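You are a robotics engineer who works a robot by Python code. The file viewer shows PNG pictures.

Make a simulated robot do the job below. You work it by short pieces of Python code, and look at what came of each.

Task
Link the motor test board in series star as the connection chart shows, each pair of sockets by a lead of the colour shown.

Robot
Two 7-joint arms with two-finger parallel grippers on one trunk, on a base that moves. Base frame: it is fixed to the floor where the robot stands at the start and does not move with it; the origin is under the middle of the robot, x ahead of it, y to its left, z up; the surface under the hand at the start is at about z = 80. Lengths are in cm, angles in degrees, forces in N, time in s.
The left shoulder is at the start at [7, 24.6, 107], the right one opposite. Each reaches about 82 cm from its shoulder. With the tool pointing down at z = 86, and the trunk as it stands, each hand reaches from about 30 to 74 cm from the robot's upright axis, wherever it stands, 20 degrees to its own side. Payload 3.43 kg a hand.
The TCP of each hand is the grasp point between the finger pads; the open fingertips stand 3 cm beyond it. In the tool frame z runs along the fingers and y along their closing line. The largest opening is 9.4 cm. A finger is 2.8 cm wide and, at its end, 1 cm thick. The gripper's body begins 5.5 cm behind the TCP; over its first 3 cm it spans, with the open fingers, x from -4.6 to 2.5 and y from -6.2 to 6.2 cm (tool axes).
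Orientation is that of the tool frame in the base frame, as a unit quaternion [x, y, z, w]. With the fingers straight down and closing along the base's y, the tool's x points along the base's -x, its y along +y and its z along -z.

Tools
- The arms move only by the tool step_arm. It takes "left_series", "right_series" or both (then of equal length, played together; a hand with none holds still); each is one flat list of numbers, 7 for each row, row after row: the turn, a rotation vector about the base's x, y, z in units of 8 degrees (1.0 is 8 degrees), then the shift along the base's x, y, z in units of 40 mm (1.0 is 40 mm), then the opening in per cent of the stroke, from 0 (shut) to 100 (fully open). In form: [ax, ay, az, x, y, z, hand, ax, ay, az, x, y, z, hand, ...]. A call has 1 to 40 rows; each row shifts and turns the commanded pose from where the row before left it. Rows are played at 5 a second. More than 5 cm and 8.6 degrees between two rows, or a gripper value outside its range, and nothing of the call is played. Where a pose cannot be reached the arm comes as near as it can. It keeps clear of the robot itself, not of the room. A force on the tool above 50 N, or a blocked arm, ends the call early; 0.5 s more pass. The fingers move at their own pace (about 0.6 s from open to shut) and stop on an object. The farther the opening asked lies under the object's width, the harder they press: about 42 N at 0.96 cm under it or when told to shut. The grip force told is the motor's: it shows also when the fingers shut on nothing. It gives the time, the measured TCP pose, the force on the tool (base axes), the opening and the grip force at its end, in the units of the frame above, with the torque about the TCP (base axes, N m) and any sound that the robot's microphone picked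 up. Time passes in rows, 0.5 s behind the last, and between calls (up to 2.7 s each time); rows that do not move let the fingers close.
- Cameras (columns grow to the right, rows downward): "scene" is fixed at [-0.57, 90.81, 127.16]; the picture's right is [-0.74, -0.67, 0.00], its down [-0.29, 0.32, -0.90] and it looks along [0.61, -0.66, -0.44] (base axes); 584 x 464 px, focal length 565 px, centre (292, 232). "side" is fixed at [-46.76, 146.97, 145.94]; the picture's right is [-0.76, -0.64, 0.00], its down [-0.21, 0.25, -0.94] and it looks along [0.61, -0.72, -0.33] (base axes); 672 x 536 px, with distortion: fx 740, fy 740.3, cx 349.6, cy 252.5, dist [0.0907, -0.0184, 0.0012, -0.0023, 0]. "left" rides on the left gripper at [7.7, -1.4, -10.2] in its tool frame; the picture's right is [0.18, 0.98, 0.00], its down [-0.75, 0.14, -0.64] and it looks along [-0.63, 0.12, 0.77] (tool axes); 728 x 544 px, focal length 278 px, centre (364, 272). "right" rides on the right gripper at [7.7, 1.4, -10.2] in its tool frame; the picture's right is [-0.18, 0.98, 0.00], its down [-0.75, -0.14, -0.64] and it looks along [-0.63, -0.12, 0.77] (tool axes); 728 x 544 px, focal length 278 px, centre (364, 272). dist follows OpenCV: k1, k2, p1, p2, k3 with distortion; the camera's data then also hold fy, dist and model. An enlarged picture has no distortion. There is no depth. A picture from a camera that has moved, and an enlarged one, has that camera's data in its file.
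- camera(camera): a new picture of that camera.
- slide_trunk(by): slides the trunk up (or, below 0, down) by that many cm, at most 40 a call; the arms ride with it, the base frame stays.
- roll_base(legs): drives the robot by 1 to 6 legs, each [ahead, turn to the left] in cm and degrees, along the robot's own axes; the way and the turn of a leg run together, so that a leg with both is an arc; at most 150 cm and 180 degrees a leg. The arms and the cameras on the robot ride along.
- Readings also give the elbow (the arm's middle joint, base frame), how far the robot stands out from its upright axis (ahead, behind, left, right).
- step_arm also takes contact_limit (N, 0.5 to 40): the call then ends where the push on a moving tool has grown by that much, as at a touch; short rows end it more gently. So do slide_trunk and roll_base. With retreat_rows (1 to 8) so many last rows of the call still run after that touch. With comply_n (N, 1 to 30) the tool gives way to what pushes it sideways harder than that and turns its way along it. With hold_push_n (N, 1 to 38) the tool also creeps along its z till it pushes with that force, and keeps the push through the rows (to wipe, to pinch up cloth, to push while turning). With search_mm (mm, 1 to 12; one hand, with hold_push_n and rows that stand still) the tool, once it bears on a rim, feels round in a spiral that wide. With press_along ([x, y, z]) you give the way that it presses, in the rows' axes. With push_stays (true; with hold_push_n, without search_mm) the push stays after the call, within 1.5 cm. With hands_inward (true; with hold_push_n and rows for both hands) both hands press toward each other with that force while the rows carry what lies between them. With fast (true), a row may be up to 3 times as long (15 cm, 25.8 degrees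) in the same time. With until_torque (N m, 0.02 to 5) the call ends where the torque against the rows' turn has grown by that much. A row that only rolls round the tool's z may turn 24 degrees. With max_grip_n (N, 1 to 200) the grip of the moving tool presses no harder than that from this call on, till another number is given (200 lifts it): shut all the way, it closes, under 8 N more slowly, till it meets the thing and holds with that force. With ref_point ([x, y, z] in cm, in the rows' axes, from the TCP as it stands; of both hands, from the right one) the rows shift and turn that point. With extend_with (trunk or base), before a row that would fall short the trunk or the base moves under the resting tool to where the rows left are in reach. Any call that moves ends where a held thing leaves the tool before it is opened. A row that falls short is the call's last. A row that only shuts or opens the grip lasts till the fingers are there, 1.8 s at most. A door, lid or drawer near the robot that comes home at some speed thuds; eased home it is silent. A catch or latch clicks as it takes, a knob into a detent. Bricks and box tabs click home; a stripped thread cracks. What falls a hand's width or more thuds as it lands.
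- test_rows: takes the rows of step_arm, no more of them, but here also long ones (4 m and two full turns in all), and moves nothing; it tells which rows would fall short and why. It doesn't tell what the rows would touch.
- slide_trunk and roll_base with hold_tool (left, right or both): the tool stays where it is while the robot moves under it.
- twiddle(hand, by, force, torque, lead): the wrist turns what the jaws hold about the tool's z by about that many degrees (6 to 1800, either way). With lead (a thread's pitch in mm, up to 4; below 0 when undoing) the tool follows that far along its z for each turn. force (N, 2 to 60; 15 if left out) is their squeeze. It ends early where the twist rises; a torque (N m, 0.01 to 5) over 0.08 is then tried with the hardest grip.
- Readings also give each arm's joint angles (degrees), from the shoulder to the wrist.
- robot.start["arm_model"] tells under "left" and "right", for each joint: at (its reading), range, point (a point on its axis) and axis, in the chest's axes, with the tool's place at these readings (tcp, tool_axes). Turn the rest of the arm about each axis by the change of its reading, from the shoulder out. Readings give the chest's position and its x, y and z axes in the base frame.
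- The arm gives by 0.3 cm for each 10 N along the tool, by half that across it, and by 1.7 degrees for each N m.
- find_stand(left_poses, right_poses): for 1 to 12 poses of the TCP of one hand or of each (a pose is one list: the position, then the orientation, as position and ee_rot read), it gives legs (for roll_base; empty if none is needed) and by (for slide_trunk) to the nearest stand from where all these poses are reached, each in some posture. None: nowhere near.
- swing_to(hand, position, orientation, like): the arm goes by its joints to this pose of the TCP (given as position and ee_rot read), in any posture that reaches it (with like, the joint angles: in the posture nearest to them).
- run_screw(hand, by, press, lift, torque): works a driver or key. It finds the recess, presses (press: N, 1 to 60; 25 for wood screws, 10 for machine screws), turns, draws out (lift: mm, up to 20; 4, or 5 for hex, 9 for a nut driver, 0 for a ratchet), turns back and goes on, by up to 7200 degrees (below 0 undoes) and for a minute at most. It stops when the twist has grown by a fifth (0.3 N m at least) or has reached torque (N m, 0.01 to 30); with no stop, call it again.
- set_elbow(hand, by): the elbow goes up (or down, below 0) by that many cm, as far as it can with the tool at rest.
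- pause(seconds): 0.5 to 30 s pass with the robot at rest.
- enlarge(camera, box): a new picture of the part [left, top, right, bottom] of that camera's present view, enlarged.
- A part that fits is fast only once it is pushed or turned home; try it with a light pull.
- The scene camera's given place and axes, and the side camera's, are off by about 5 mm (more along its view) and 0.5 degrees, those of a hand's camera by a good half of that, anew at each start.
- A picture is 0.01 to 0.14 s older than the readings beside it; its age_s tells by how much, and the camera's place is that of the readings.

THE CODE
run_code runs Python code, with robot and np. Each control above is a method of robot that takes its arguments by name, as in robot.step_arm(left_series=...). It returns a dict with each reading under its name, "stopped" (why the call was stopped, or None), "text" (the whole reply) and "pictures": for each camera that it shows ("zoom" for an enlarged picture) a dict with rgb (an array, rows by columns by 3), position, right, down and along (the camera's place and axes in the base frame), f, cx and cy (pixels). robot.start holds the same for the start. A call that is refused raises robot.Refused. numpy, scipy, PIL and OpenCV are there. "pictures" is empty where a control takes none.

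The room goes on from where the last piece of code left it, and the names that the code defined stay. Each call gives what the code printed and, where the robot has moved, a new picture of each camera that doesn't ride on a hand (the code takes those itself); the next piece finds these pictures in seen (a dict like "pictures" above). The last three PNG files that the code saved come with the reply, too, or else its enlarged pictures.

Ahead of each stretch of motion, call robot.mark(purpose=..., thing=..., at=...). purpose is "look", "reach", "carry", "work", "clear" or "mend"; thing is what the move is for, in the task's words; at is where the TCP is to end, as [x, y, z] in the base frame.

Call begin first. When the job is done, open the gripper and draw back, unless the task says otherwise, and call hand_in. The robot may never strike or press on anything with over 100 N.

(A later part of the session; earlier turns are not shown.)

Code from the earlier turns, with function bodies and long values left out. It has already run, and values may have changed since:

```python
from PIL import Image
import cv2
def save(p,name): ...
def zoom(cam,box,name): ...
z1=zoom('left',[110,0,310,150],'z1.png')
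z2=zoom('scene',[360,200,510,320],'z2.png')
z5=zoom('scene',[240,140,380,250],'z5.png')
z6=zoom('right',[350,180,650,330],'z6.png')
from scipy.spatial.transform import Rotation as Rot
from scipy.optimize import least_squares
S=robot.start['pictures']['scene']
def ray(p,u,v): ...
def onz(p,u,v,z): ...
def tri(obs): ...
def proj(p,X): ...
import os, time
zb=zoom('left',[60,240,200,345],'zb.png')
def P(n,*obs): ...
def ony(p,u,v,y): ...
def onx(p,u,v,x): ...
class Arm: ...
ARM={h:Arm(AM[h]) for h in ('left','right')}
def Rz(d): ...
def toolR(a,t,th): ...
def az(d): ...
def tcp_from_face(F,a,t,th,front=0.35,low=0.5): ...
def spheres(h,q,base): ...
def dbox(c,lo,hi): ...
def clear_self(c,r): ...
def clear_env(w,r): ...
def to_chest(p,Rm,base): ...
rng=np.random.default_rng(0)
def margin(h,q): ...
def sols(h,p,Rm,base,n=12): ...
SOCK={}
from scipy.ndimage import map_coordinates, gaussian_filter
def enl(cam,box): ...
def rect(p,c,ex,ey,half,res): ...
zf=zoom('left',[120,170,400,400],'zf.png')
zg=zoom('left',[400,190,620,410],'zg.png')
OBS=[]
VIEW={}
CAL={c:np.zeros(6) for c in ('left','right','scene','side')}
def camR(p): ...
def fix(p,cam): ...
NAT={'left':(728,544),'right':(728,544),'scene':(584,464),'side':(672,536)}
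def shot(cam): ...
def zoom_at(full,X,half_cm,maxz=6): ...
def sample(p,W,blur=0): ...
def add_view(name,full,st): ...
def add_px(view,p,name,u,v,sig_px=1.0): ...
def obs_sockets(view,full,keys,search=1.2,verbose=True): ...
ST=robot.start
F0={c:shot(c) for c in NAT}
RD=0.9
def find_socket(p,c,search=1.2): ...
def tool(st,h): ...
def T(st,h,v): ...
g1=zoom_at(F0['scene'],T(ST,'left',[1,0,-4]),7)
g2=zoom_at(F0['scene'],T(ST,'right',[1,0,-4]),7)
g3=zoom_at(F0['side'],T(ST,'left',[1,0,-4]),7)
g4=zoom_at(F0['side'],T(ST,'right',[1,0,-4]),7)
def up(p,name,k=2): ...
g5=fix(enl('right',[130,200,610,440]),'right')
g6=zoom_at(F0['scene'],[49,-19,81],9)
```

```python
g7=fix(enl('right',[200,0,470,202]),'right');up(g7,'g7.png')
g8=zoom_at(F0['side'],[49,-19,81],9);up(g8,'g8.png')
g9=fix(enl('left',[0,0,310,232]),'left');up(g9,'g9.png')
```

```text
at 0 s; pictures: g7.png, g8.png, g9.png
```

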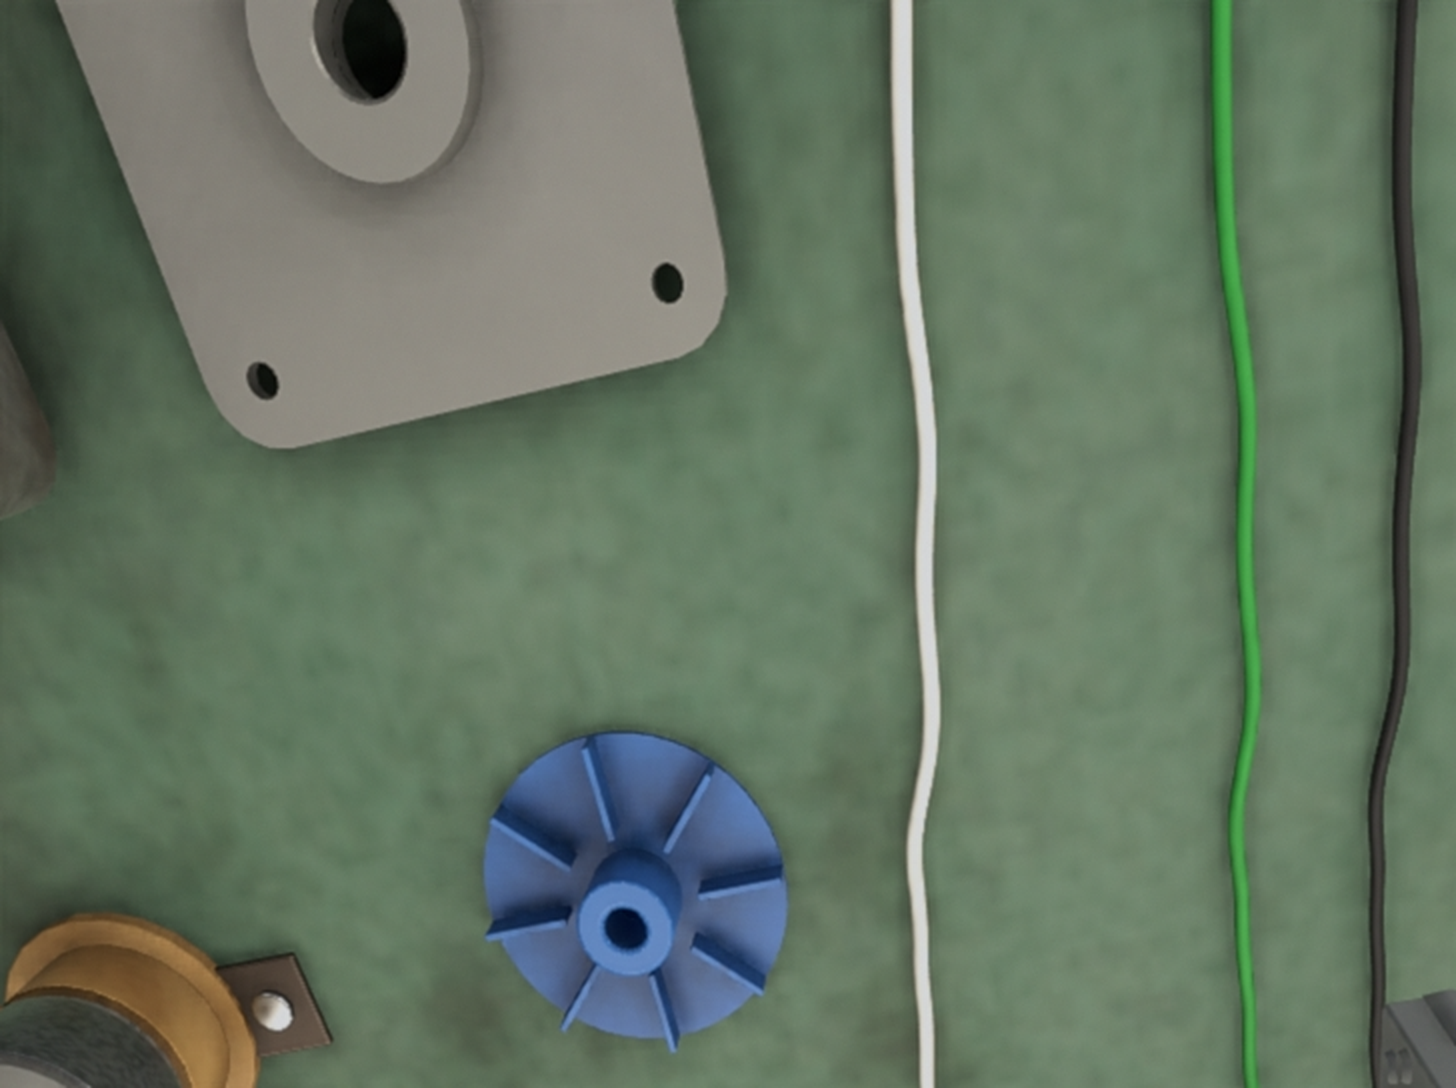

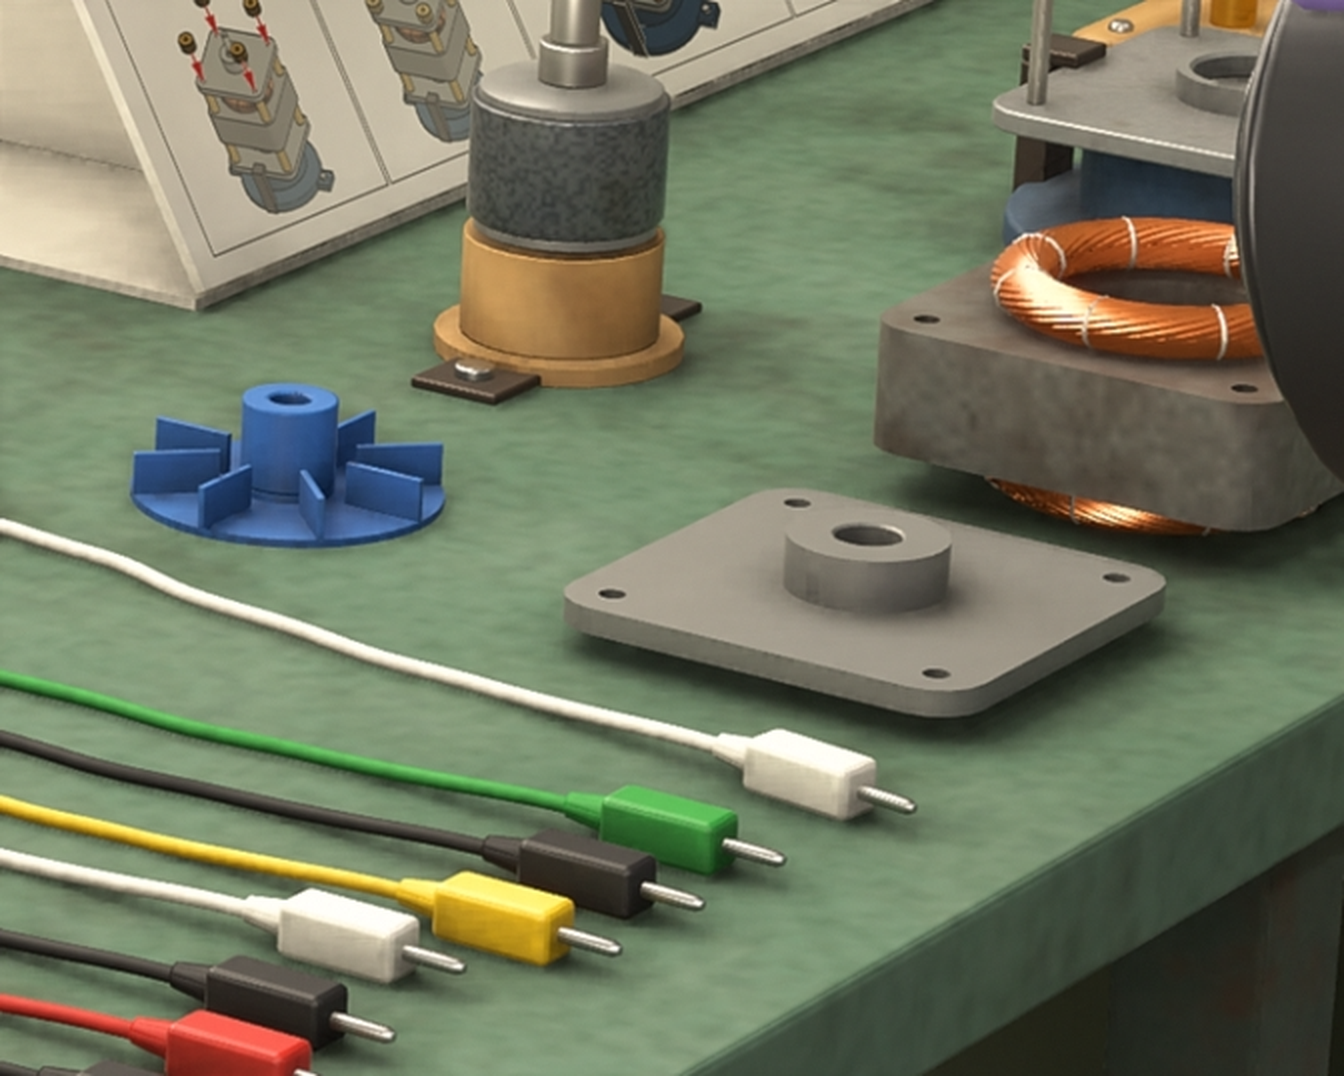

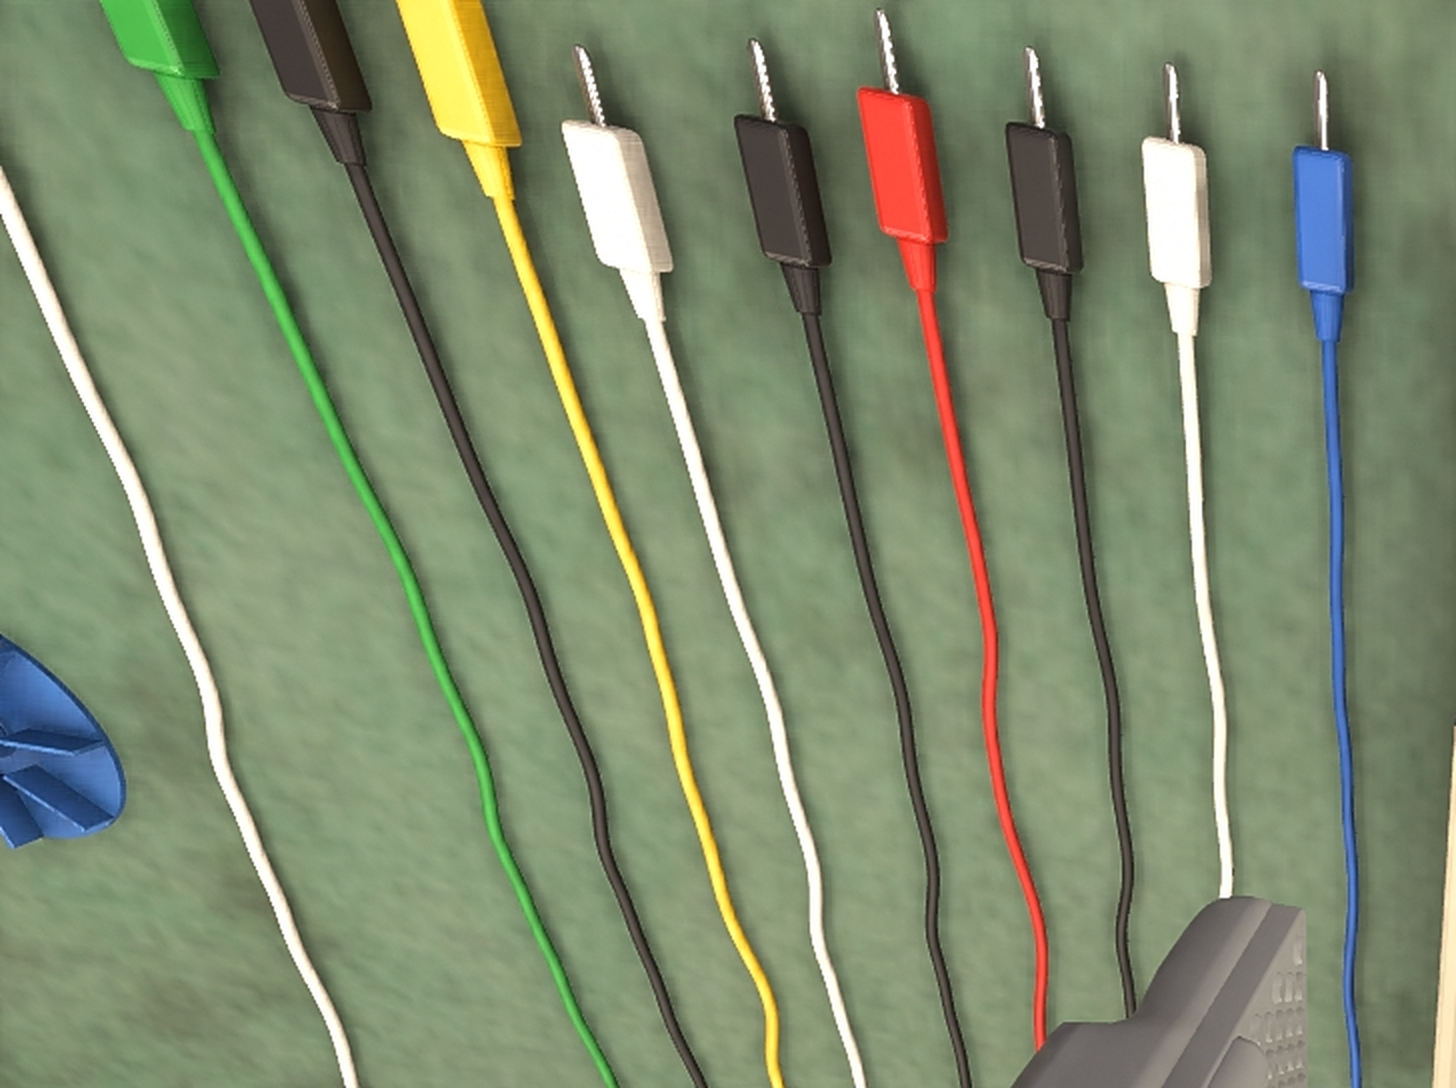

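```python
def picks(view,p,d,k=1,sig=1.2):
    for n,(u,v) in d.items(): add_px(view,p,n,u/k,v/k,sig)
picks('scene0',g1,{'Gl:s1+':(549,363),'Gl:s2+':(622,351),'Gl:s2-':(786,320),'Gl:s1-':(851,309),'Gl:p--':(663,841),'Gl:p+-':(790,865),'Gl:b-':(281,466),'Gl:b+':(357,478)},2)
picks('scene0',g2,{'Gr:s1+':(616,378),'Gr:s2+':(671,367),'Gr:s2-':(801,339),'Gr:s1-':(851,329),'Gr:p--':(604,865),'Gr:p+-':(750,886),'Gr:b-':(349,476),'Gr:b+':(433,485)},2)
picks('side0',g3,{'Gl:s1+':(547,420),'Gl:s2+':(616,403),'Gl:s2-':(779,363),'Gl:s1-':(843,348),'Gl:p--':(687,854),'Gl:p+-':(814,879),'Gl:b-':(299,513),'Gl:b+':(372,525),'Gl:p++':(461,990)},2)
picks('side0',g4,{'Gr:s1+':(586,433),'Gr:s2+':(634,421),'Gr:s2-':(746,392),'Gr:s1-':(791,381),'Gr:p--':(642,792),'Gr:p+-':(750,808),'Gr:b-':(388,506),'Gr:b+':(450,516),'Gr:p++':(502,887)},2)
picks('right0',g5,{'Gr:s1-':(147,711),'Gr:s2-':(364,688),'Gr:s2+':(957,624),'Gr:s1+':(1232,594),'Gr:p+-':(417,240),'Gr:p--':(475,360),'Gr:p++':(992,140)},2,1.5)
picks('left0',zf,{'Gl:s1-':(257,406),'Gl:s2-':(455,428),'Gl:p+-':(406,56),'Gl:p--':(409,190)},1,2)
picks('left0',zg,{'Gl:s2+':(291,445),'Gl:s1+':(456,463),'Gl:p++':(243,88),'Gl:p-+':(197,182)},1,2)
picks('scene0',g6,{'fan':(235,337),'ph1':(624,581),'ph2':(809,468),'ph3':(1019,694),'phc':(920,520),'riv':(412,290),'sh1':(950,261),'n_w3':(1028,872)},2)
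picks('side0',g8,{'fan':(290,398),'ph1':(611,594),'ph2':(797,503),'ph3':(936,674),'phc':(868,534),'riv':(473,367),'sh1':(926,319),'n_w3':(915,808),'n_g':(786,861),'n_k3':(704,904),'n_y':(622,949),'n_w2':(466,968),'n_k2':(396,1036)},2)
picks('right0',g7,{'fan':(626,929),'ph1':(667,283),'ph2':(263,381),'riv':(274,1012)},2)
picks('left0',z1,{'n_b':(624,53),'n_w1':(507,47),'n_k1':(400,35),'n_r':(283,7),'n_k2':(186,30),'n_w2':(50,34)},1,1.5)
picks('scene0',z2,{'n_b':(249,365),'n_w1':(280,328),'n_k1':(312,297),'n_r':(349,269),'n_k2':(361,238),'n_w2':(385,202),'n_y':(452,193),'n_k3':(482,171),'n_g':(512,148)},1,1.5)
picks('scene0',z5,{'f_w3':(401,125),'f_g':(268,169),'f_k3':(230,183)},1,1.5)
picks('left0',zb,{'f_w3':(170,231),'f_g':(485,287)},1,2)
picks('right0',z6,{'f_w3':(61,373),'f_g':(208,362),'f_k3':(252,356)},1,2)
PTS={}
GP0=np.array([2.0,4.3,2.6,-6.5,1.4,4.7,3.0,0.65,6.2,-5.0]);GP=GP0.copy();GPS=np.array([1,1,1,1,0.1,0.05,0.05,1,1,1])
def gpt(n,g):
    if n[0]=='s': return np.array([g[0],(1 if n[2]=='+' else -1)*g[int(n[1])],g[3]])
    if n[0]=='p': return np.array([(1 if n[1]=='+' else -1)*g[4],(1 if n[2]=='+' else -1)*g[5],g[6]])
    if n[0]=='b': return np.array([(1 if n[1]=='+' else -1)*g[7],g[8],g[9]])
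DV={}
def bundle(verbose=True):
    global GP
    cams=list(CAL);names=sorted({o[1] for o in OBS if o[1][0]!='G' or ':' not in o[1]})
    for n in names:
        if n not in PTS:
            ob=[(dict(position=VIEW[o[0]]['pos'],right=VIEW[o[0]]['R'][:,0],down=VIEW[o[0]]['R'][:,1],along=VIEW[o[0]]['R'][:,2],f=1,cx=0,cy=0),o[2],o[3]) for o in OBS if o[1]==n]
            PTS[n]=SOCK[n[1:]].copy() if n[0]=='S' else tri(ob)[0]
    hv=[v for v in VIEW if VIEW[v]['cam'] in('left','right') and any(o[0]==v for o in OBS)]
    ix={n:i for i,n in enumerate(names)};sk=[ix[n] for n in names if n[0]=='S']
    x0=np.r_[np.concatenate([CAL[c] for c in cams]),GP,np.concatenate([PTS[n] for n in names]),np.concatenate([DV.get(v,np.zeros(6)) for v in hv])]
    sig=np.concatenate([[.2,.2,.25,.25,.25,.25] if c in('left','right') else [.5,.5,.8,.5,.5,.5] for c in cams])
    byv={}
    for o in OBS: byv.setdefault(o[0],[]).append(o)
    def res(x,detail=False):
        C=x[:24].reshape(4,6);g=x[24:34];Pt=x[34:34+3*len(names)].reshape(-1,3);D=x[34+3*len(names):].reshape(-1,6)
        out=[];lab=[]
        for v,ol in byv.items():
            V=VIEW[v];d=C[cams.index(V['cam'])];pos=V['pos']+V['R']@d[:3];M=V['R']@Rot.from_rotvec(np.radians(d[3:])).as_matrix()
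            X=np.zeros((len(ol),3));own=np.zeros(len(ol),bool)
            for i,o in enumerate(ol):
                if ':' in o[1]:
                    h='left' if o[1][1]=='l' else 'right';tp,tR=V['tool'][h];X[i]=tp+tR@gpt(o[1][3:],g);own[i]=h==V['cam']
                else: X[i]=Pt[ix[o[1]]]
            Y=(X-pos)
            if v in hv:
                dd=D[hv.index(v)];Y2=(Y-dd[:3])@Rot.from_rotvec(np.radians(dd[3:])).as_matrix();Y=np.where(own[:,None],Y,Y2)
            Y=Y@M;ob=np.array([o[2:] for o in ol]);s=ob[:,2:3].copy()
            s=np.sqrt(s**2+(np.array([0.03 if ':' in o[1] else 0.01 for o in ol])[:,None]/Y[:,2:])**2)
            out.append(((Y[:,:2]/Y[:,2:]-ob[:,:2])/s).ravel());lab+=[(v,o[1]) for o in ol]
        if detail: return np.concatenate(out).reshape(-1,2),lab
        return np.concatenate(out+[x[:24]/sig,(g-GP0)/GPS,(Pt[sk,2]-Pt[sk,2].mean())/0.01,(D/[.05,.05,.05,.05,.05,.05]).ravel()])
    f=least_squares(res,x0,loss='soft_l1',f_scale=2.0,max_nfev=15,x_scale='jac');x=f.x
    for i,c in enumerate(cams): CAL[c]=x[6*i:6*i+6].copy()
    GP=x[24:34].copy()
    for n in names:
        PTS[n]=x[34+3*ix[n]:37+3*ix[n]].copy()
        if n[0]=='S': SOCK[n[1:]]=PTS[n].copy()
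    for i,v in enumerate(hv): DV[v]=x[34+3*len(names)+6*i:][:6].copy()
    r,lab=res(x,True);cov=np.linalg.pinv(f.jac.T@f.jac);sd=np.sqrt(np.diag(cov))
    if verbose:
        print('rms',np.sqrt((r**2).mean()),[(lab[i],r[i].round(1).tolist()) for i in np.argsort(-np.abs(r).max(1))[:5]])
        for i,c in enumerate(cams): print(c,CAL[c],sd[6*i:6*i+6])
        print('grip',GP);i=34+3*ix['S4'];print('S4',SOCK['4'],sd[i:i+3],'S7',SOCK['7'],'F',SOCK['F'],'L1',SOCK['L1'],'12',SOCK['12'])
t0=time.time();bundle();print(time.time()-t0)
for n in PTS:
    if n[0]!='S': print(n,PTS[n])
```

```text
rms 3.442826742089285 [(('side0', 'sh1'), [-19.4, -5.1]), (('side0', 'n_w3'), [-18.5, -10.6]), (('side0', 'phc'), [-18.1, -6.8]), (('side0', 'ph3'), [-17.7, -7.9]), (('scene0', 'n_y'), [10.7, 12.9])]
left [-0.16 -0.11 -0.03  0.47 -0.04 -0.1 ] [0.04 0.05 0.07 0.12 0.1  0.08]
right [-0.08  0.08  0.31  0.06  0.09  0.09] [0.03 0.05 0.07 0.14 0.16 0.16]
scene [-0.39 -0.14 -0.28  0.09 -0.16 -0.23] [0.07 0.09 0.26 0.04 0.06 0.06]
side [ 0.4   0.13  0.58 -0.05  0.16 -0.06] [0.18 0.13 0.5  0.05 0.07 0.07]
grip [ 2.44  3.94  2.16 -6.47  1.37  4.8   2.96  0.75  6.26 -4.88]
S4 [46.98 42.06 85.1 ] [0.06 0.07 0.1 ] S7 [40.59 58.8  85.1 ] F [54.75 29.73 85.1 ] L1 [54.69 59.99 85.09] 12 [40.63 30.9  85.11]
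2.762794256210327
f_g [82.56 -3.18 80.59]
f_k3 [82.54 -0.03 80.61]
f_w3 [ 81.63 -14.07  80.61]
fan [ 57.28 -17.45  82.61]
n_b [35.   22.52 80.85]
n_g [31.7   5.28 84.57]
n_k1 [35.82 16.1  80.9 ]
n_k2 [36.86 10.06 80.96]
n_k3 [31.63  8.52 84.66]
n_r [35.84 12.86 80.89]
n_w1 [35.51 19.15 80.87]
n_w2 [37.69  6.17 80.99]
n_w3 [31.48  2.21 85.29]
n_y [31.68 11.36 84.59]
ph1 [ 46.32 -13.48  81.46]
ph2 [ 46.3  -21.41  81.5 ]
ph3 [33.74 -2.55 86.07]
phc [36.73 -4.81 87.7 ]
riv [ 58.23 -27.06  80.81]
sh1 [ 40.   -12.46  89.65]
at 0 s; pictures: none, as the robot has not moved
```

```python
for n,z in {'n_g':80.7,'n_k3':80.7,'n_w3':80.7,'n_y':80.7,'ph3':81.5,'phc':83,'sh1':85}.items():
    o=[o for o in OBS if o[1]==n and o[0]=='scene0'][0];p=fix(S,'scene');PTS[n]=onz(p,o[2]*p['f']+p['cx'],o[3]*p['f']+p['cy'],z)
bundle(False);bundle()
for n in PTS:
    if n[0]!='S': print(n,PTS[n])
```

```text
rms 0.6303623471269992 [(('left0', 'Gl:p--'), [-0.4, -10.5]), (('scene0', 'Gr:p+-'), [-1.3, -0.1]), (('left0', 'Gl:p-+'), [-0.4, 1.3]), (('right0', 'Gr:p+-'), [0.4, -0.8]), (('scene0', 'n_w1'), [0.8, -0.0])]
left [-0.35 -0.27 -0.07  0.13  0.15 -0.08] [0.02 0.04 0.06 0.1  0.08 0.07]
right [-0.1   0.06  0.4  -0.1   0.18 -0.01] [0.03 0.05 0.07 0.14 0.15 0.15]
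scene [-0.25 -0.03 -0.3   0.19 -0.36 -0.04] [0.06 0.08 0.24 0.04 0.05 0.06]
side [-0.    0.19  0.38 -0.03  0.27  0.14] [0.16 0.12 0.46 0.04 0.06 0.06]
grip [ 2.42  3.93  2.16 -6.42  1.37  4.79  2.98  0.76  6.32 -4.88]
S4 [47.21 42.03 85.03] [0.05 0.06 0.09] S7 [40.79 58.82 85.03] F [55.02 29.67 85.03] L1 [54.96 60.02 85.03] 12 [40.84 30.84 85.03]
f_g [82.91 -3.24 80.6 ]
f_k3 [82.88 -0.04 80.63]
f_w3 [ 81.95 -14.11  80.62]
fan [ 57.54 -17.58  82.48]
n_b [35.24 22.44 80.69]
n_g [36.38 -3.71 80.48]
n_k1 [36.06 16.04 80.77]
n_k2 [37.11  9.91 80.72]
n_k3 [36.22 -0.16 80.64]
n_r [36.08 12.83 80.78]
n_w1 [35.76 19.08 80.72]
n_w2 [37.95  6.01 80.72]
n_w3 [35.55 -7.47 80.73]
n_y [36.18  3.02 80.66]
ph1 [ 46.54 -13.61  81.29]
ph2 [ 46.54 -21.58  81.3 ]
ph3 [ 38.57 -13.69  81.24]
phc [ 42.48 -17.5   82.52]
riv [ 58.53 -27.23  80.65]
sh1 [ 46.53 -27.05  84.31]
at 0 s; pictures: none, as the robot has not moved
```

```python
from scipy.spatial import ConvexHull
OBS[:]=[o for o in OBS if not(o[0]=='left0' and o[1]=='Gl:p--')];bundle(False)
DIM=dict(L=3.2,W=1.4,pin=1.8,rel=1.2,rr=0.13)
_s=np.array([[np.cos(a)*np.cos(b),np.sin(a)*np.cos(b),np.sin(b)] for a in np.radians([0,30,60,90]) for b in np.radians([0,30,60,90])])
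def plug_parts(D=None):
    D=D or DIM;L_,W,rr=D['L'],D['W'],D['rr'];body=[]
    for sx in(-1,1):
        for sy in(-1,1):
            for sz in(-1,1):
                sg=np.array([sx,sy,sz]);body.append(np.array([-L_/2,0,0])+sg*(np.array([L_/2,W/2,W/2])-rr)+_s*sg*rr)
    an=np.linspace(0,2*np.pi,16,endpoint=False);cir=lambda s,r:np.stack([s+0*an,r*np.cos(an),r*np.sin(an)],1)
    pin=np.vstack([cir(0,.2),cir(D['pin']-.3,.2),cir(D['pin']-.05,.11),cir(D['pin'],.04)])
    rel=np.vstack([cir(-L_,.48),cir(-L_-D['rel'],.28)])
    return [np.vstack(body),pin,rel]
def plugR(a,t):
    a=np.array(a,float);a/=np.linalg.norm(a);t=np.array(t,float);t=t-a*(a@t);t/=np.linalg.norm(t);return np.stack([a,np.cross(t,a),t],1)
def contour(p,F,Rp,D=None,use=(0,1),step=4):
    parts=plug_parts(D);uvs=[proj(p,F+q@Rp.T) for q in parts];hs=[ConvexHull(u) for u in uvs];out=[]
    for k in use:
        vi=hs[k].vertices;u=uvs[k]
        for i,j in zip(vi,np.roll(vi,-1)):
            d=u[j]-u[i];l=np.linalg.norm(d)
            if l<1e-6: continue
            n=np.array([d[1],-d[0]])/l;m=int(l/step+rng.random())
            for w in (np.arange(m)+.5)/max(m,1):
                x=u[i]+d*w
                if any((hs[o].equations@np.r_[x,1]).max()<3 for o in range(3) if o!=k): continue
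                out.append((k,i,j,w,n[0],n[1]))
    return np.array(out)
def cpts(p,F,Rp,C,D=None):
    parts=plug_parts(D);off=np.cumsum([0]+[len(q) for q in parts]);u=proj(p,F+np.vstack(parts)@Rp.T)
    k=C[:,0].astype(int);i=off[k]+C[:,1].astype(int);j=off[k]+C[:,2].astype(int);return u[i]+(u[j]-u[i])*C[:,3:4]
def fit_edges(pics,model,x0,prior,wins=(0.3,0.18,0.1,0.07),use=(0,1),masks=None):
    x=np.array(x0,float);ims=[cv2.GaussianBlur(np.sqrt(p['rgb'].astype(np.float32)*255),(0,0),1.0) for p in pics]
    for win in wins:
        data=[];F,Rp,D=model(x)
        for ii,(p,im) in enumerate(zip(pics,ims)):
            C=contour(p,F,Rp,D,use);u=cpts(p,F,Rp,C,D);n=C[:,4:6];sc_=p['f']/((F-p['position'])@p['along'])
            H,W=im.shape[:2];ok=(u[:,0]>3)&(u[:,0]<W-3)&(u[:,1]>3)&(u[:,1]<H-3)
            if masks and masks[ii] is not None: ok&=masks[ii][np.clip(u[:,1].astype(int),0,H-1),np.clip(u[:,0].astype(int),0,W-1)]==0
            C,u,n=C[ok],u[ok],n[ok]
            if len(C)<3: continue
            w=max(win*sc_,2.5);s=np.linspace(-w-1,w+1,41);Q=(u[:,None]+n[:,None]*s[None,:,None]-.5).astype(np.float32)
            v=cv2.remap(im,Q[...,0],Q[...,1],cv2.INTER_LINEAR,borderMode=cv2.BORDER_REPLICATE);dv=np.gradient(v,s,axis=1)
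            g=np.sqrt((dv**2).sum(2)+6*((dv-dv.mean(2,keepdims=True))**2).sum(2))*np.exp(-.5*(s/w/1.2)**2)
            b=g.argmax(1);gm=g.max(1);wt=np.clip(gm/10,0,1)*(b>0)*(b<40)
            data.append((p,C,u+n*s[b][:,None],n,wt/max(sc_*0.02,0.8)))
        def res(y):
            F,Rp,D=model(y);return np.concatenate([((cpts(p,F,Rp,C,D)-e)*n).sum(1)*wt for p,C,e,n,wt in data])
        def tot(y):
            r=res(y);k=max(win/0.1,1);r=np.sign(r)*k*np.sqrt(np.log1p((r/k)**2));return np.r_[r,(y-x0)/prior]
        x=least_squares(tot,x,max_nfev=12).x
    r=res(x);return x,float(np.mean(np.abs(r)<1.2))
def draw(p,F,Rp,D=None,col=(255,0,255),im=None):
    im=p['rgb'].copy() if im is None else im
    for q in plug_parts(D):
        u=proj(p,F+q@Rp.T);h=u[ConvexHull(u).vertices];cv2.polylines(im,[np.round((h-.5)*16).astype(np.int32)],True,col,1,cv2.LINE_AA,4)
    return im
def crop(im,p,X,half,size=420):
    uv=proj(p,X);r=half*p['f']/((X-p['position'])@p['along']);s=size/(2*r)
    return cv2.warpAffine(im,np.array([[s,0,size/2-s*uv[0]],[0,s,size/2-s*uv[1]]]),(size,size),flags=cv2.INTER_CUBIC)
def mont(ims,name,cols=3):
    H=max(i.shape[0] for i in ims);W=max(i.shape[1] for i in ims);rows=-(-len(ims)//cols);M=np.zeros((H*rows,W*min(cols,len(ims)),3),np.uint8)
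    for k,i in enumerate(ims): M[k//cols*H:k//cols*H+i.shape[0],k%cols*W:k%cols*W+i.shape[1]]=i
    Image.fromarray(M).save(name)
F0={c:shot(c) for c in NAT};ims=[]
for n in ('n_r','n_w1'):
    F=PTS[n]+[1.8,0,0];pics=[zoom_at(F0[c],F+[1.2,0,0],4) for c in('left','scene','side')]
    model=lambda x:(x[:3],plugR(az(x[3]),[0,0,1]),dict(DIM,L=x[4],W=x[5],pin=x[6]))
    x,ok=fit_edges(pics,model,np.r_[F,180,3.2,1.4,1.8],np.array([.5,.5,.5,5,.5,.3,.3]));print(n,x,ok)
    ims+=[crop(draw(p,*model(x)),p,F+[1.2,0,0],3.8) for p in pics]
mont(ims,'m.png')
```

```text
n_r [ 37.51  12.79  80.68 179.6    3.77   1.15   1.19] 0.8184713375796179
n_w1 [ 37.25  19.06  80.66 180.17   3.31   1.16   1.16] 0.7424749163879598
at 0 s; pictures: m.png
```

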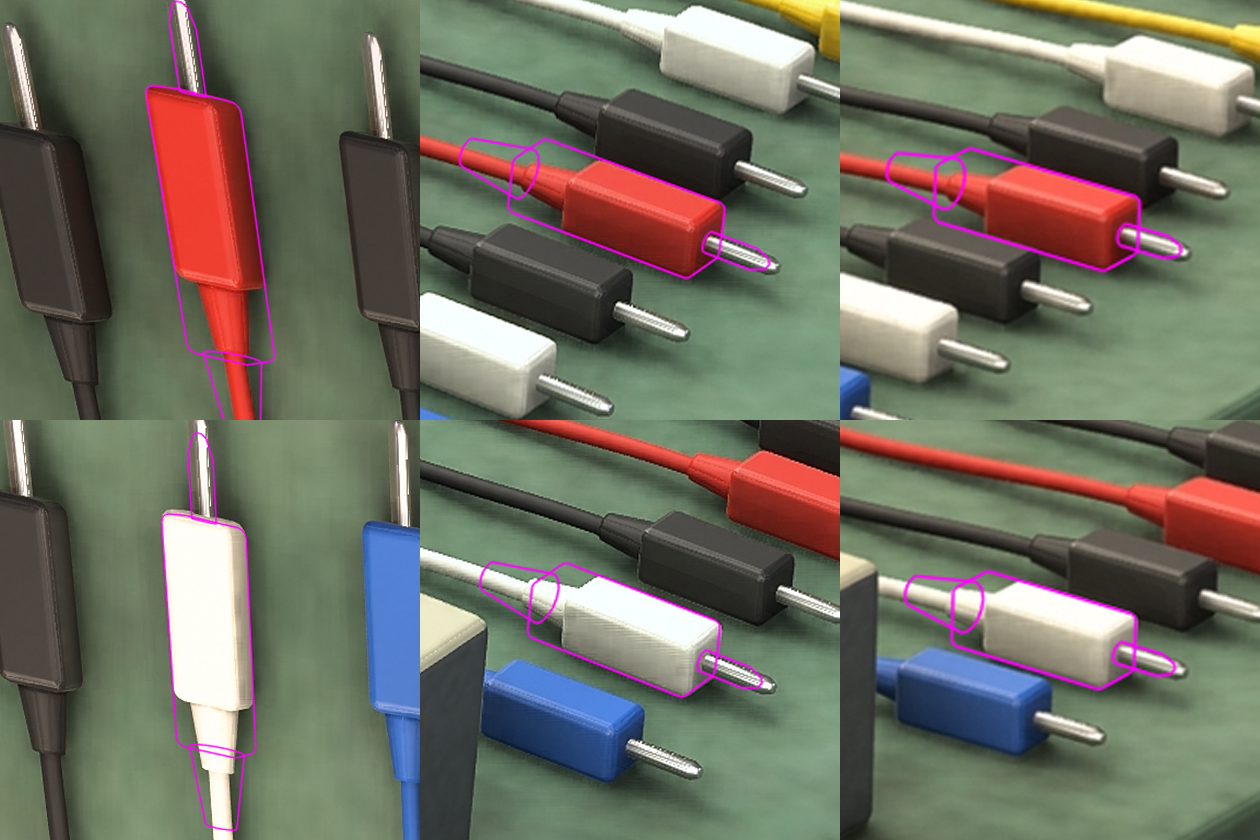

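```python
DIM=dict(L=2.6,W=1.2,pin=1.4,rel=1.1,rr=0.12,pr=0.15)
def plug_parts(D=None):
    D=D or DIM;L_,W,rr,pr=D['L'],D['W'],D['rr'],D['pr']
    sg=np.array([[a,b,c] for a in(-1,1) for b in(-1,1) for c in(-1,1)])[:,None]
    body=(np.array([-L_/2,0,0])+sg*(np.array([L_/2,W/2,D.get('H',W)/2])-rr)+_s[None]*sg*rr).reshape(-1,3)
    an=np.linspace(0,2*np.pi,16,endpoint=False);cir=lambda s,r:np.stack([s+0*an,r*np.cos(an),r*np.sin(an)],1)
    pin=np.vstack([cir(0,pr),cir(D['pin']-.25,pr),cir(D['pin']-.05,pr*.62),cir(D['pin'],.04)])
    rel=np.vstack([cir(-L_,.38),cir(-L_-D['rel'],.22)])
    return [body,pin,rel]
ims=[]
for n in ('n_r','n_w1','n_b'):
    F=PTS[n]+[1.42,0,-0.05];pics=[zoom_at(F0[c],F+[1.2,0,0],4) for c in('left','scene','side')]
    model=lambda x:(x[:3],plugR(az(x[3]),[0,0,1]),dict(DIM,L=x[4],W=x[5],pin=x[6],H=x[7],pr=x[8]))
    x,ok=fit_edges(pics,model,np.r_[F,180,2.6,1.2,1.4,1.2,.15],np.array([.5,.5,.5,5,.2,.2,.1,.2,.03]),wins=(.18,.1,.07));print(n,x,ok)
    ims+=[crop(draw(p,*model(x)),p,F+[1.2,0,0],3.2) for p in pics]
mont(ims,'m.png')
```

```text
n_r [ 37.51  12.81  80.68 179.28   2.65   1.15   1.4    1.15   0.08] 0.9379562043795621
n_w1 [ 37.19  19.09  80.67 179.31   2.66   1.17   1.33   1.14   0.07] 0.8912280701754386
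n_b [ 36.67  22.5   80.67 181.51   2.65   1.17   1.35   1.14   0.07] 0.8788927335640139
at 0 s; pictures: m.png
```

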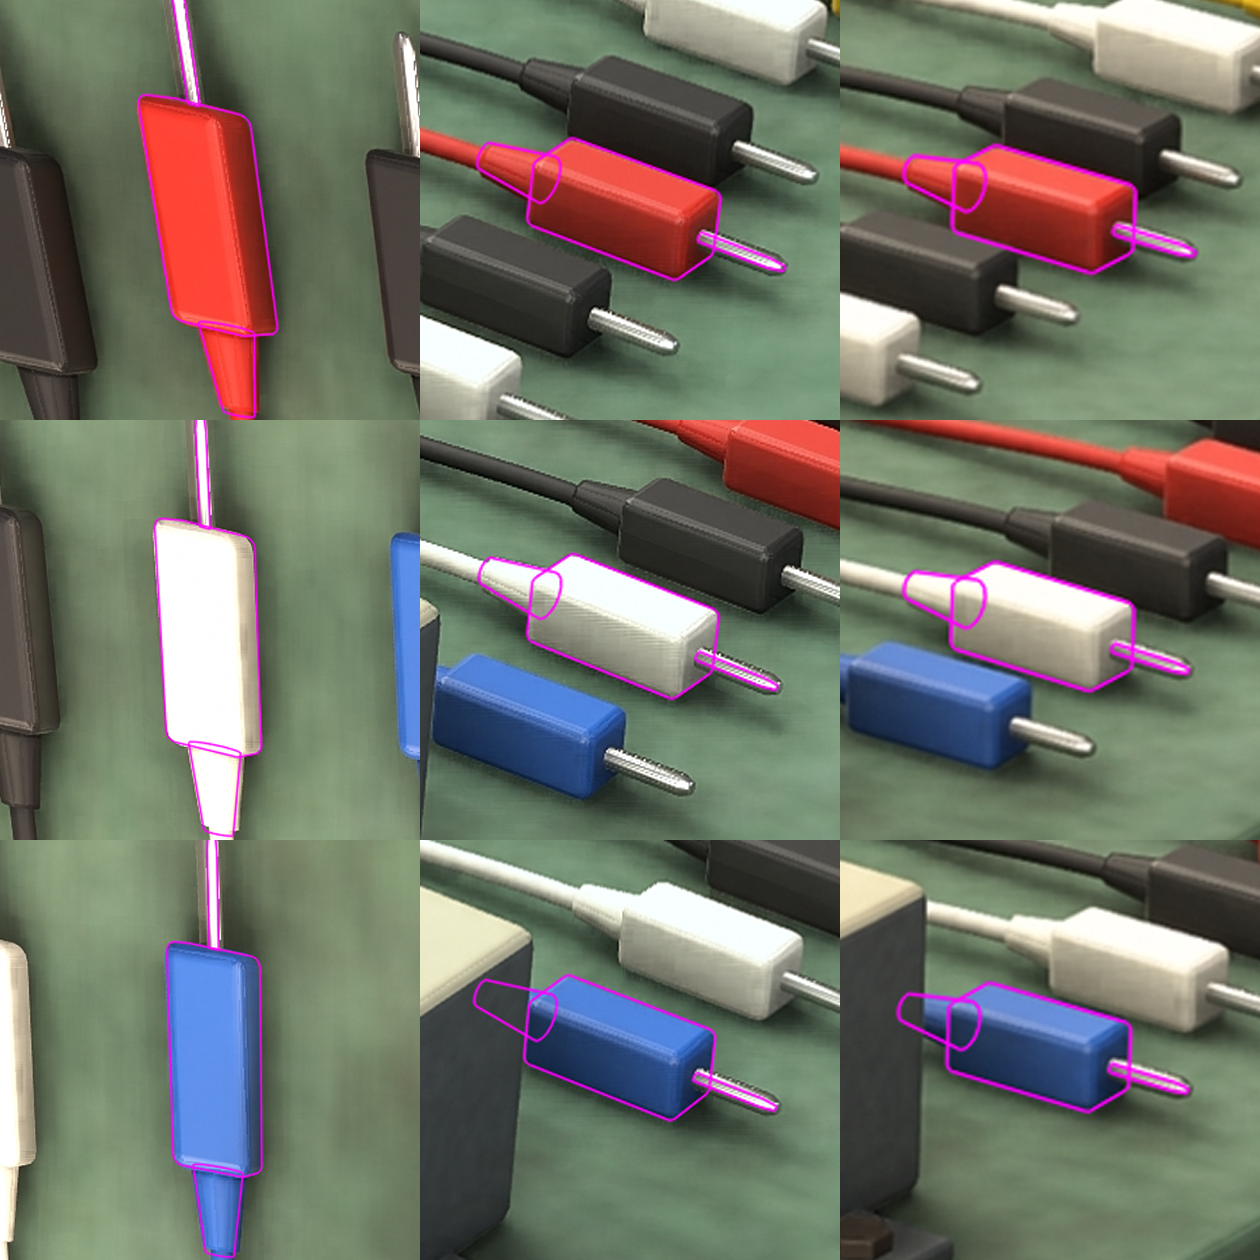

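```python
DIM.update(L=2.66,W=1.18,pin=1.42,pr=0.17)
ZT=80.64
NEAR={}
for n in ('b','w1','k1','r','k2','w2','y','k3','g','w3'):
    F=PTS['n_'+n]+[1.42,0,0];F[2]=ZT;pics=[zoom_at(F0[c],F+[1.2,0,0],4) for c in(('left','scene','side') if F[1]>4 else ('scene','side'))]
    model=lambda x:(np.r_[x[:2],ZT],plugR(az(x[2]),[0,0,1]),DIM)
    x,ok=fit_edges(pics,model,np.r_[F[:2],180],np.array([.3,.3,3]),wins=(.25,.15,.08),use=(0,));NEAR[n]=x;print(n,x,round(ok,2))
from scipy.spatial.transform import Slerp
UP=np.array([0,0,1.]);DN=-UP
def pose(F,a,t,th=45,front=0.28,low=0.47): return tcp_from_face(F,a,t,th,front,low)
def interp(P0,P1,n):
    s=Slerp([0,1],Rot.from_matrix([P0[1],P1[1]]));return [(P0[0]+(P1[0]-P0[0])*u,s(u).as_matrix()) for u in np.arange(1,n+1)/n]
def track(h,q,poses,base,center=0.05):
    qs=[];w=0
    for p,Rm in poses:
        q,e=ARM[h].ik(*to_chest(p,Rm,base),q,it=25,center=center);qs.append(q);w=max(w,e)
    return qs,w
def turnpose(Pp,d): return (Rz(d)@Pp[0],Rz(d)@Pp[1])
for z0 in (107,114):
  for h,seq in (('left',[(12,pose([37.5,12.8,80.64],az(180),UP)),(12,pose([35,14,88],[-.7,0,-.7],[-.6,.4,.6])),(12,turnpose(pose([38,62,96],DN,az(170)),-38)),(50,None),(50,pose(SOCK['1'],DN,az(175)))]),
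              ('right',[(12,pose([58,-8,95],az(-80),UP,60)),(12,pose([70,12.8,80.64],az(0),UP)),(12,turnpose(pose(SOCK['L1']+[0,0,12],DN,az(225)),-38)),(50,None),(50,pose(SOCK['L1'],DN,az(220)))])):
    q=np.radians(ST[h+'_joint angles']);cur=turnpose(tool(ST,h),12);cur=(cur[0]+[0,0,z0-107],cur[1]);ps=12
    for psi,Pp in seq:
        if Pp is None: cur=turnpose(cur,psi-ps);ps=psi;continue
        base=(0,0,psi,z0);qs,w=track(h,q,interp(cur,Pp,15),base);q=qs[-1];cur=Pp
        cs=[spheres(h,qq,base) for qq in qs]
        print(z0,h,np.degrees(q).round(),'err %.3f self %.1f env %.1f'%(w,min(clear_self(c,r) for c,_,r in cs),min(clear_env(w_,r) for _,w_,r in cs)),'elbow',cs[-1][1][2].round())
```

```text
b [ 36.68  22.47 182.33] 0.86
w1 [ 37.19  19.05 180.17] 0.79
k1 [ 37.51  15.95 180.63] 0.66
r [ 37.52  12.76 179.96] 0.71
k2 [ 38.55   9.88 179.04] 0.5
w2 [ 39.39   5.96 180.  ] 0.71
y [ 37.57   3.13 179.32] 0.92
k3 [ 37.58  -0.09 179.81] 0.79
g [ 37.59  -3.27 178.08] 0.75
w3 [ 37.03  -7.85 171.93] 0.53
107 left [ 114.  -12.   27.   68.   29. -112.   57.] err 0.000 self 0.0 env 5.4 elbow [ 29.  24. 116.]
107 left [142.  32.  43. 123. -25. -57.  38.] err 0.000 self 4.5 env 6.3 elbow [ 16.  42. 126.]
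107 left [105.  31.  73.  59. -28. -62. -27.] err 0.000 self 12.2 env 3.9 elbow [ 24.  43. 113.]
107 left [ 93.  12.  69.  43. -31. -47. -30.] err 0.000 self 9.0 env 1.7 elbow [  2.  46. 108.]
107 right [ 147.   11.   27.  121.   64.   52. -169.] err 0.909 self 8.0 env 11.1 elbow [ 30. -23. 130.]
107 right [ 115.   11.   30.   80.  -21.    1. -169.] err 0.880 self 8.1 env 4.0 elbow [ 39. -21. 117.]
107 right [ 100.  -15.   64.   13.   76.   65. -159.] err 0.646 self 3.5 env 1.4 elbow [ 36.  -7. 110.]
107 right [  88.  -16.   63.   12.   68.   57. -145.] err 0.040 self 3.2 env 2.8 elbow [ 33.  17. 105.]
114 left [ 103.  -13.   24.   61.   24. -107.   54.] err 0.000 self 0.2 env 5.4 elbow [ 31.  24. 118.]
114 left [135.  26.  37. 123. -31. -43.  33.] err 0.000 self 4.4 env 6.3 elbow [ 20.  40. 131.]
114 left [ 99.  31.  70.  61. -29. -54. -34.] err 0.000 self 11.4 env 3.9 elbow [ 25.  43. 117.]
114 left [ 85.   9.  69.  36. -29. -44. -39.] err 0.000 self 8.3 env 1.7 elbow [  3.  44. 111.]
114 right [ 141.   18.   26.  123.   59.   51. -169.] err 0.817 self 9.6 env 11.4 elbow [ 33. -26. 134.]
114 right [  98.   18.   41.   73.  -37.    1. -169.] err 0.839 self 9.6 env 3.7 elbow [ 41. -24. 116.]
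114 right [  97.  -14.   48.   19.   88.   56. -149.] err 0.718 self 2.3 env 1.3 elbow [ 37.  -8. 116.]
114 right [  85.  -16.   38.   13.   95.   47. -143.] err 0.110 self 3.1 env 3.2 elbow [ 33.  16. 109.]
at 0 s; pictures: 201_zoom.png, 202_zoom.png, 203_zoom.png
```

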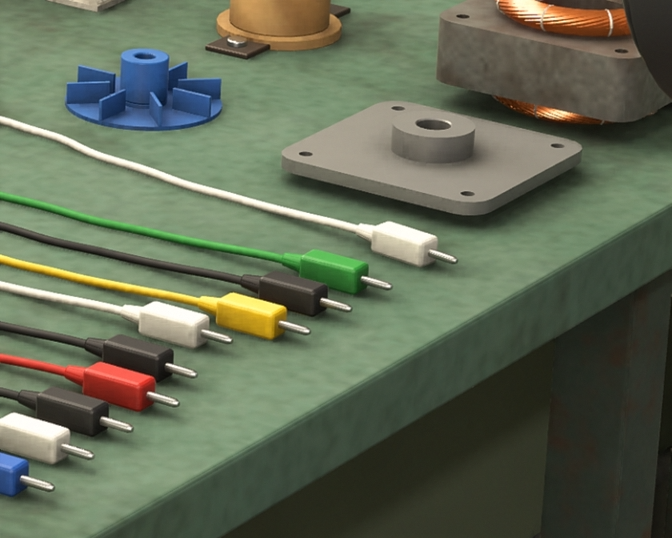

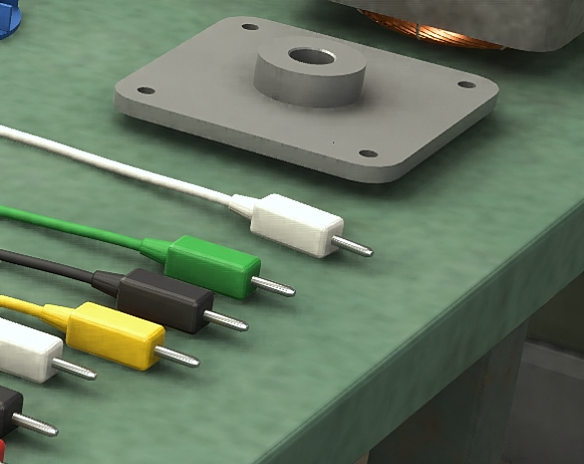

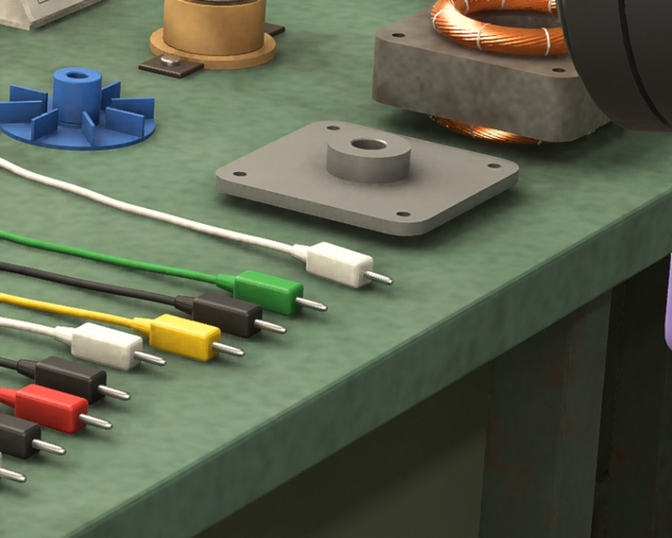

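```python
def flip(Pp): return (Pp[0],Pp[1]@np.diag([-1,-1,1.]))
def listsol(h,Pp,base,n=40):
    s=sols(h,*Pp,base,n);seen_=[]
    for o in s:
        if all(np.abs(o[4]-k).max()>0.5 for k in seen_) and o[0]>5:
            seen_.append(o[4]);print('   ',np.degrees(o[4]).round(),'m %.0f self %.1f env %.1f'%o[1:4],'elbow',spheres(h,o[4],base)[1][2].round())
for name,Pp,base in (('pick top',pose([70,12.8,80.64],az(0),UP),(0,0,12,110)),('ins low',pose(SOCK['A'],DN,az(235)),(0,0,40,110))):
    print(name);listsol('right',Pp,base);print(name,'flipped');listsol('right',flip(Pp),base)
```

```text
pick top
    [77.  7. 87. 65. 11. 82. 60.] m 30 self 7.8 env 5.4 elbow [ 40. -17. 103.]
    [  68.    6.  100.   65. -131.  -87.  -78.] m 29 self 7.4 env 3.8 elbow [ 39. -17.  99.]
    [98. -1. 52. 65. 46. 64. 81.] m 22 self 6.3 env 5.4 elbow [ 40. -14. 112.]
    [ 52.  -1. 126.  65. -26.  91.  34.] m 21 self 5.6 env 4.9 elbow [ 35. -15.  94.]
    [101.  -4.  46.  65. -96. -60. -64.] m 19 self 5.8 env 5.4 elbow [ 39. -13. 113.]
    [109. -15.  27.  65.  75.  46.  92.] m 8 self 3.4 env 5.4 elbow [ 36.  -8. 117.]
pick top flipped
    [  80.    7.   82.   65.   15.   80. -117.] m 30 self 7.7 env 2.5 elbow [ 40. -17. 104.]
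    [  61.    4.  111.   65.  -12.   90. -136.] m 27 self 6.9 env 2.5 elbow [ 37. -17.  97.]
    [  97.   -1.   53.   65.   44.   65. -100.] m 22 self 6.5 env 2.5 elbow [ 40. -14. 112.]
    [107. -11.  34.  65. -87. -51. 117.] m 12 self 4.3 env 2.5 elbow [ 38. -10. 116.]
    [109. -15.  27.  65.  75.  46. -88.] m 8 self 3.4 env 2.5 elbow [ 36.  -8. 117.]
ins low
    [  81.   24.   89.   82. -117.  -64.   75.] m 40 self 11.1 env 2.6 elbow [ 48.  -4. 106.]
    [ 115.    8.   40.   82. -104.  -31.   92.] m 31 self 7.8 env 2.6 elbow [ 43.   2. 120.]
    [ 116.    7.   39.   82.   60.   31. -103.] m 30 self 7.7 env 2.6 elbow [ 43.   2. 121.]
    [ 127.  -18.   11.   82. -120.   -4.  128.] m 5 self 2.2 env 2.6 elbow [ 33.   8. 124.]
ins low flipped
    [ 71.  23. 102.  82.  20.  70.  31.] m 40 self 10.8 env 5.4 elbow [ 47.  -4. 102.]
    [96. 21. 69. 82. 41. 52. 54.] m 40 self 10.6 env 5.4 elbow [ 48.  -3. 112.]
    [ 104.   17.   57.   82. -108.  -45.  -94.] m 40 self 9.8 env 5.4 elbow [ 47.  -1. 115.]
    [116.   6.  38.  82.  61.  30.  78.] m 29 self 7.6 env 5.4 elbow [ 43.   2. 121.]
    [ 46.   9. 138.  82.  -8.  85.   3.] m 9 self 7.6 env 5.1 elbow [40. -2. 92.]
    [127. -16.  13.  82.  65.   6. 115.] m 7 self 2.7 env 5.4 elbow [ 34.   8. 124.]
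at 0 s; pictures: none, as the robot has not moved
```

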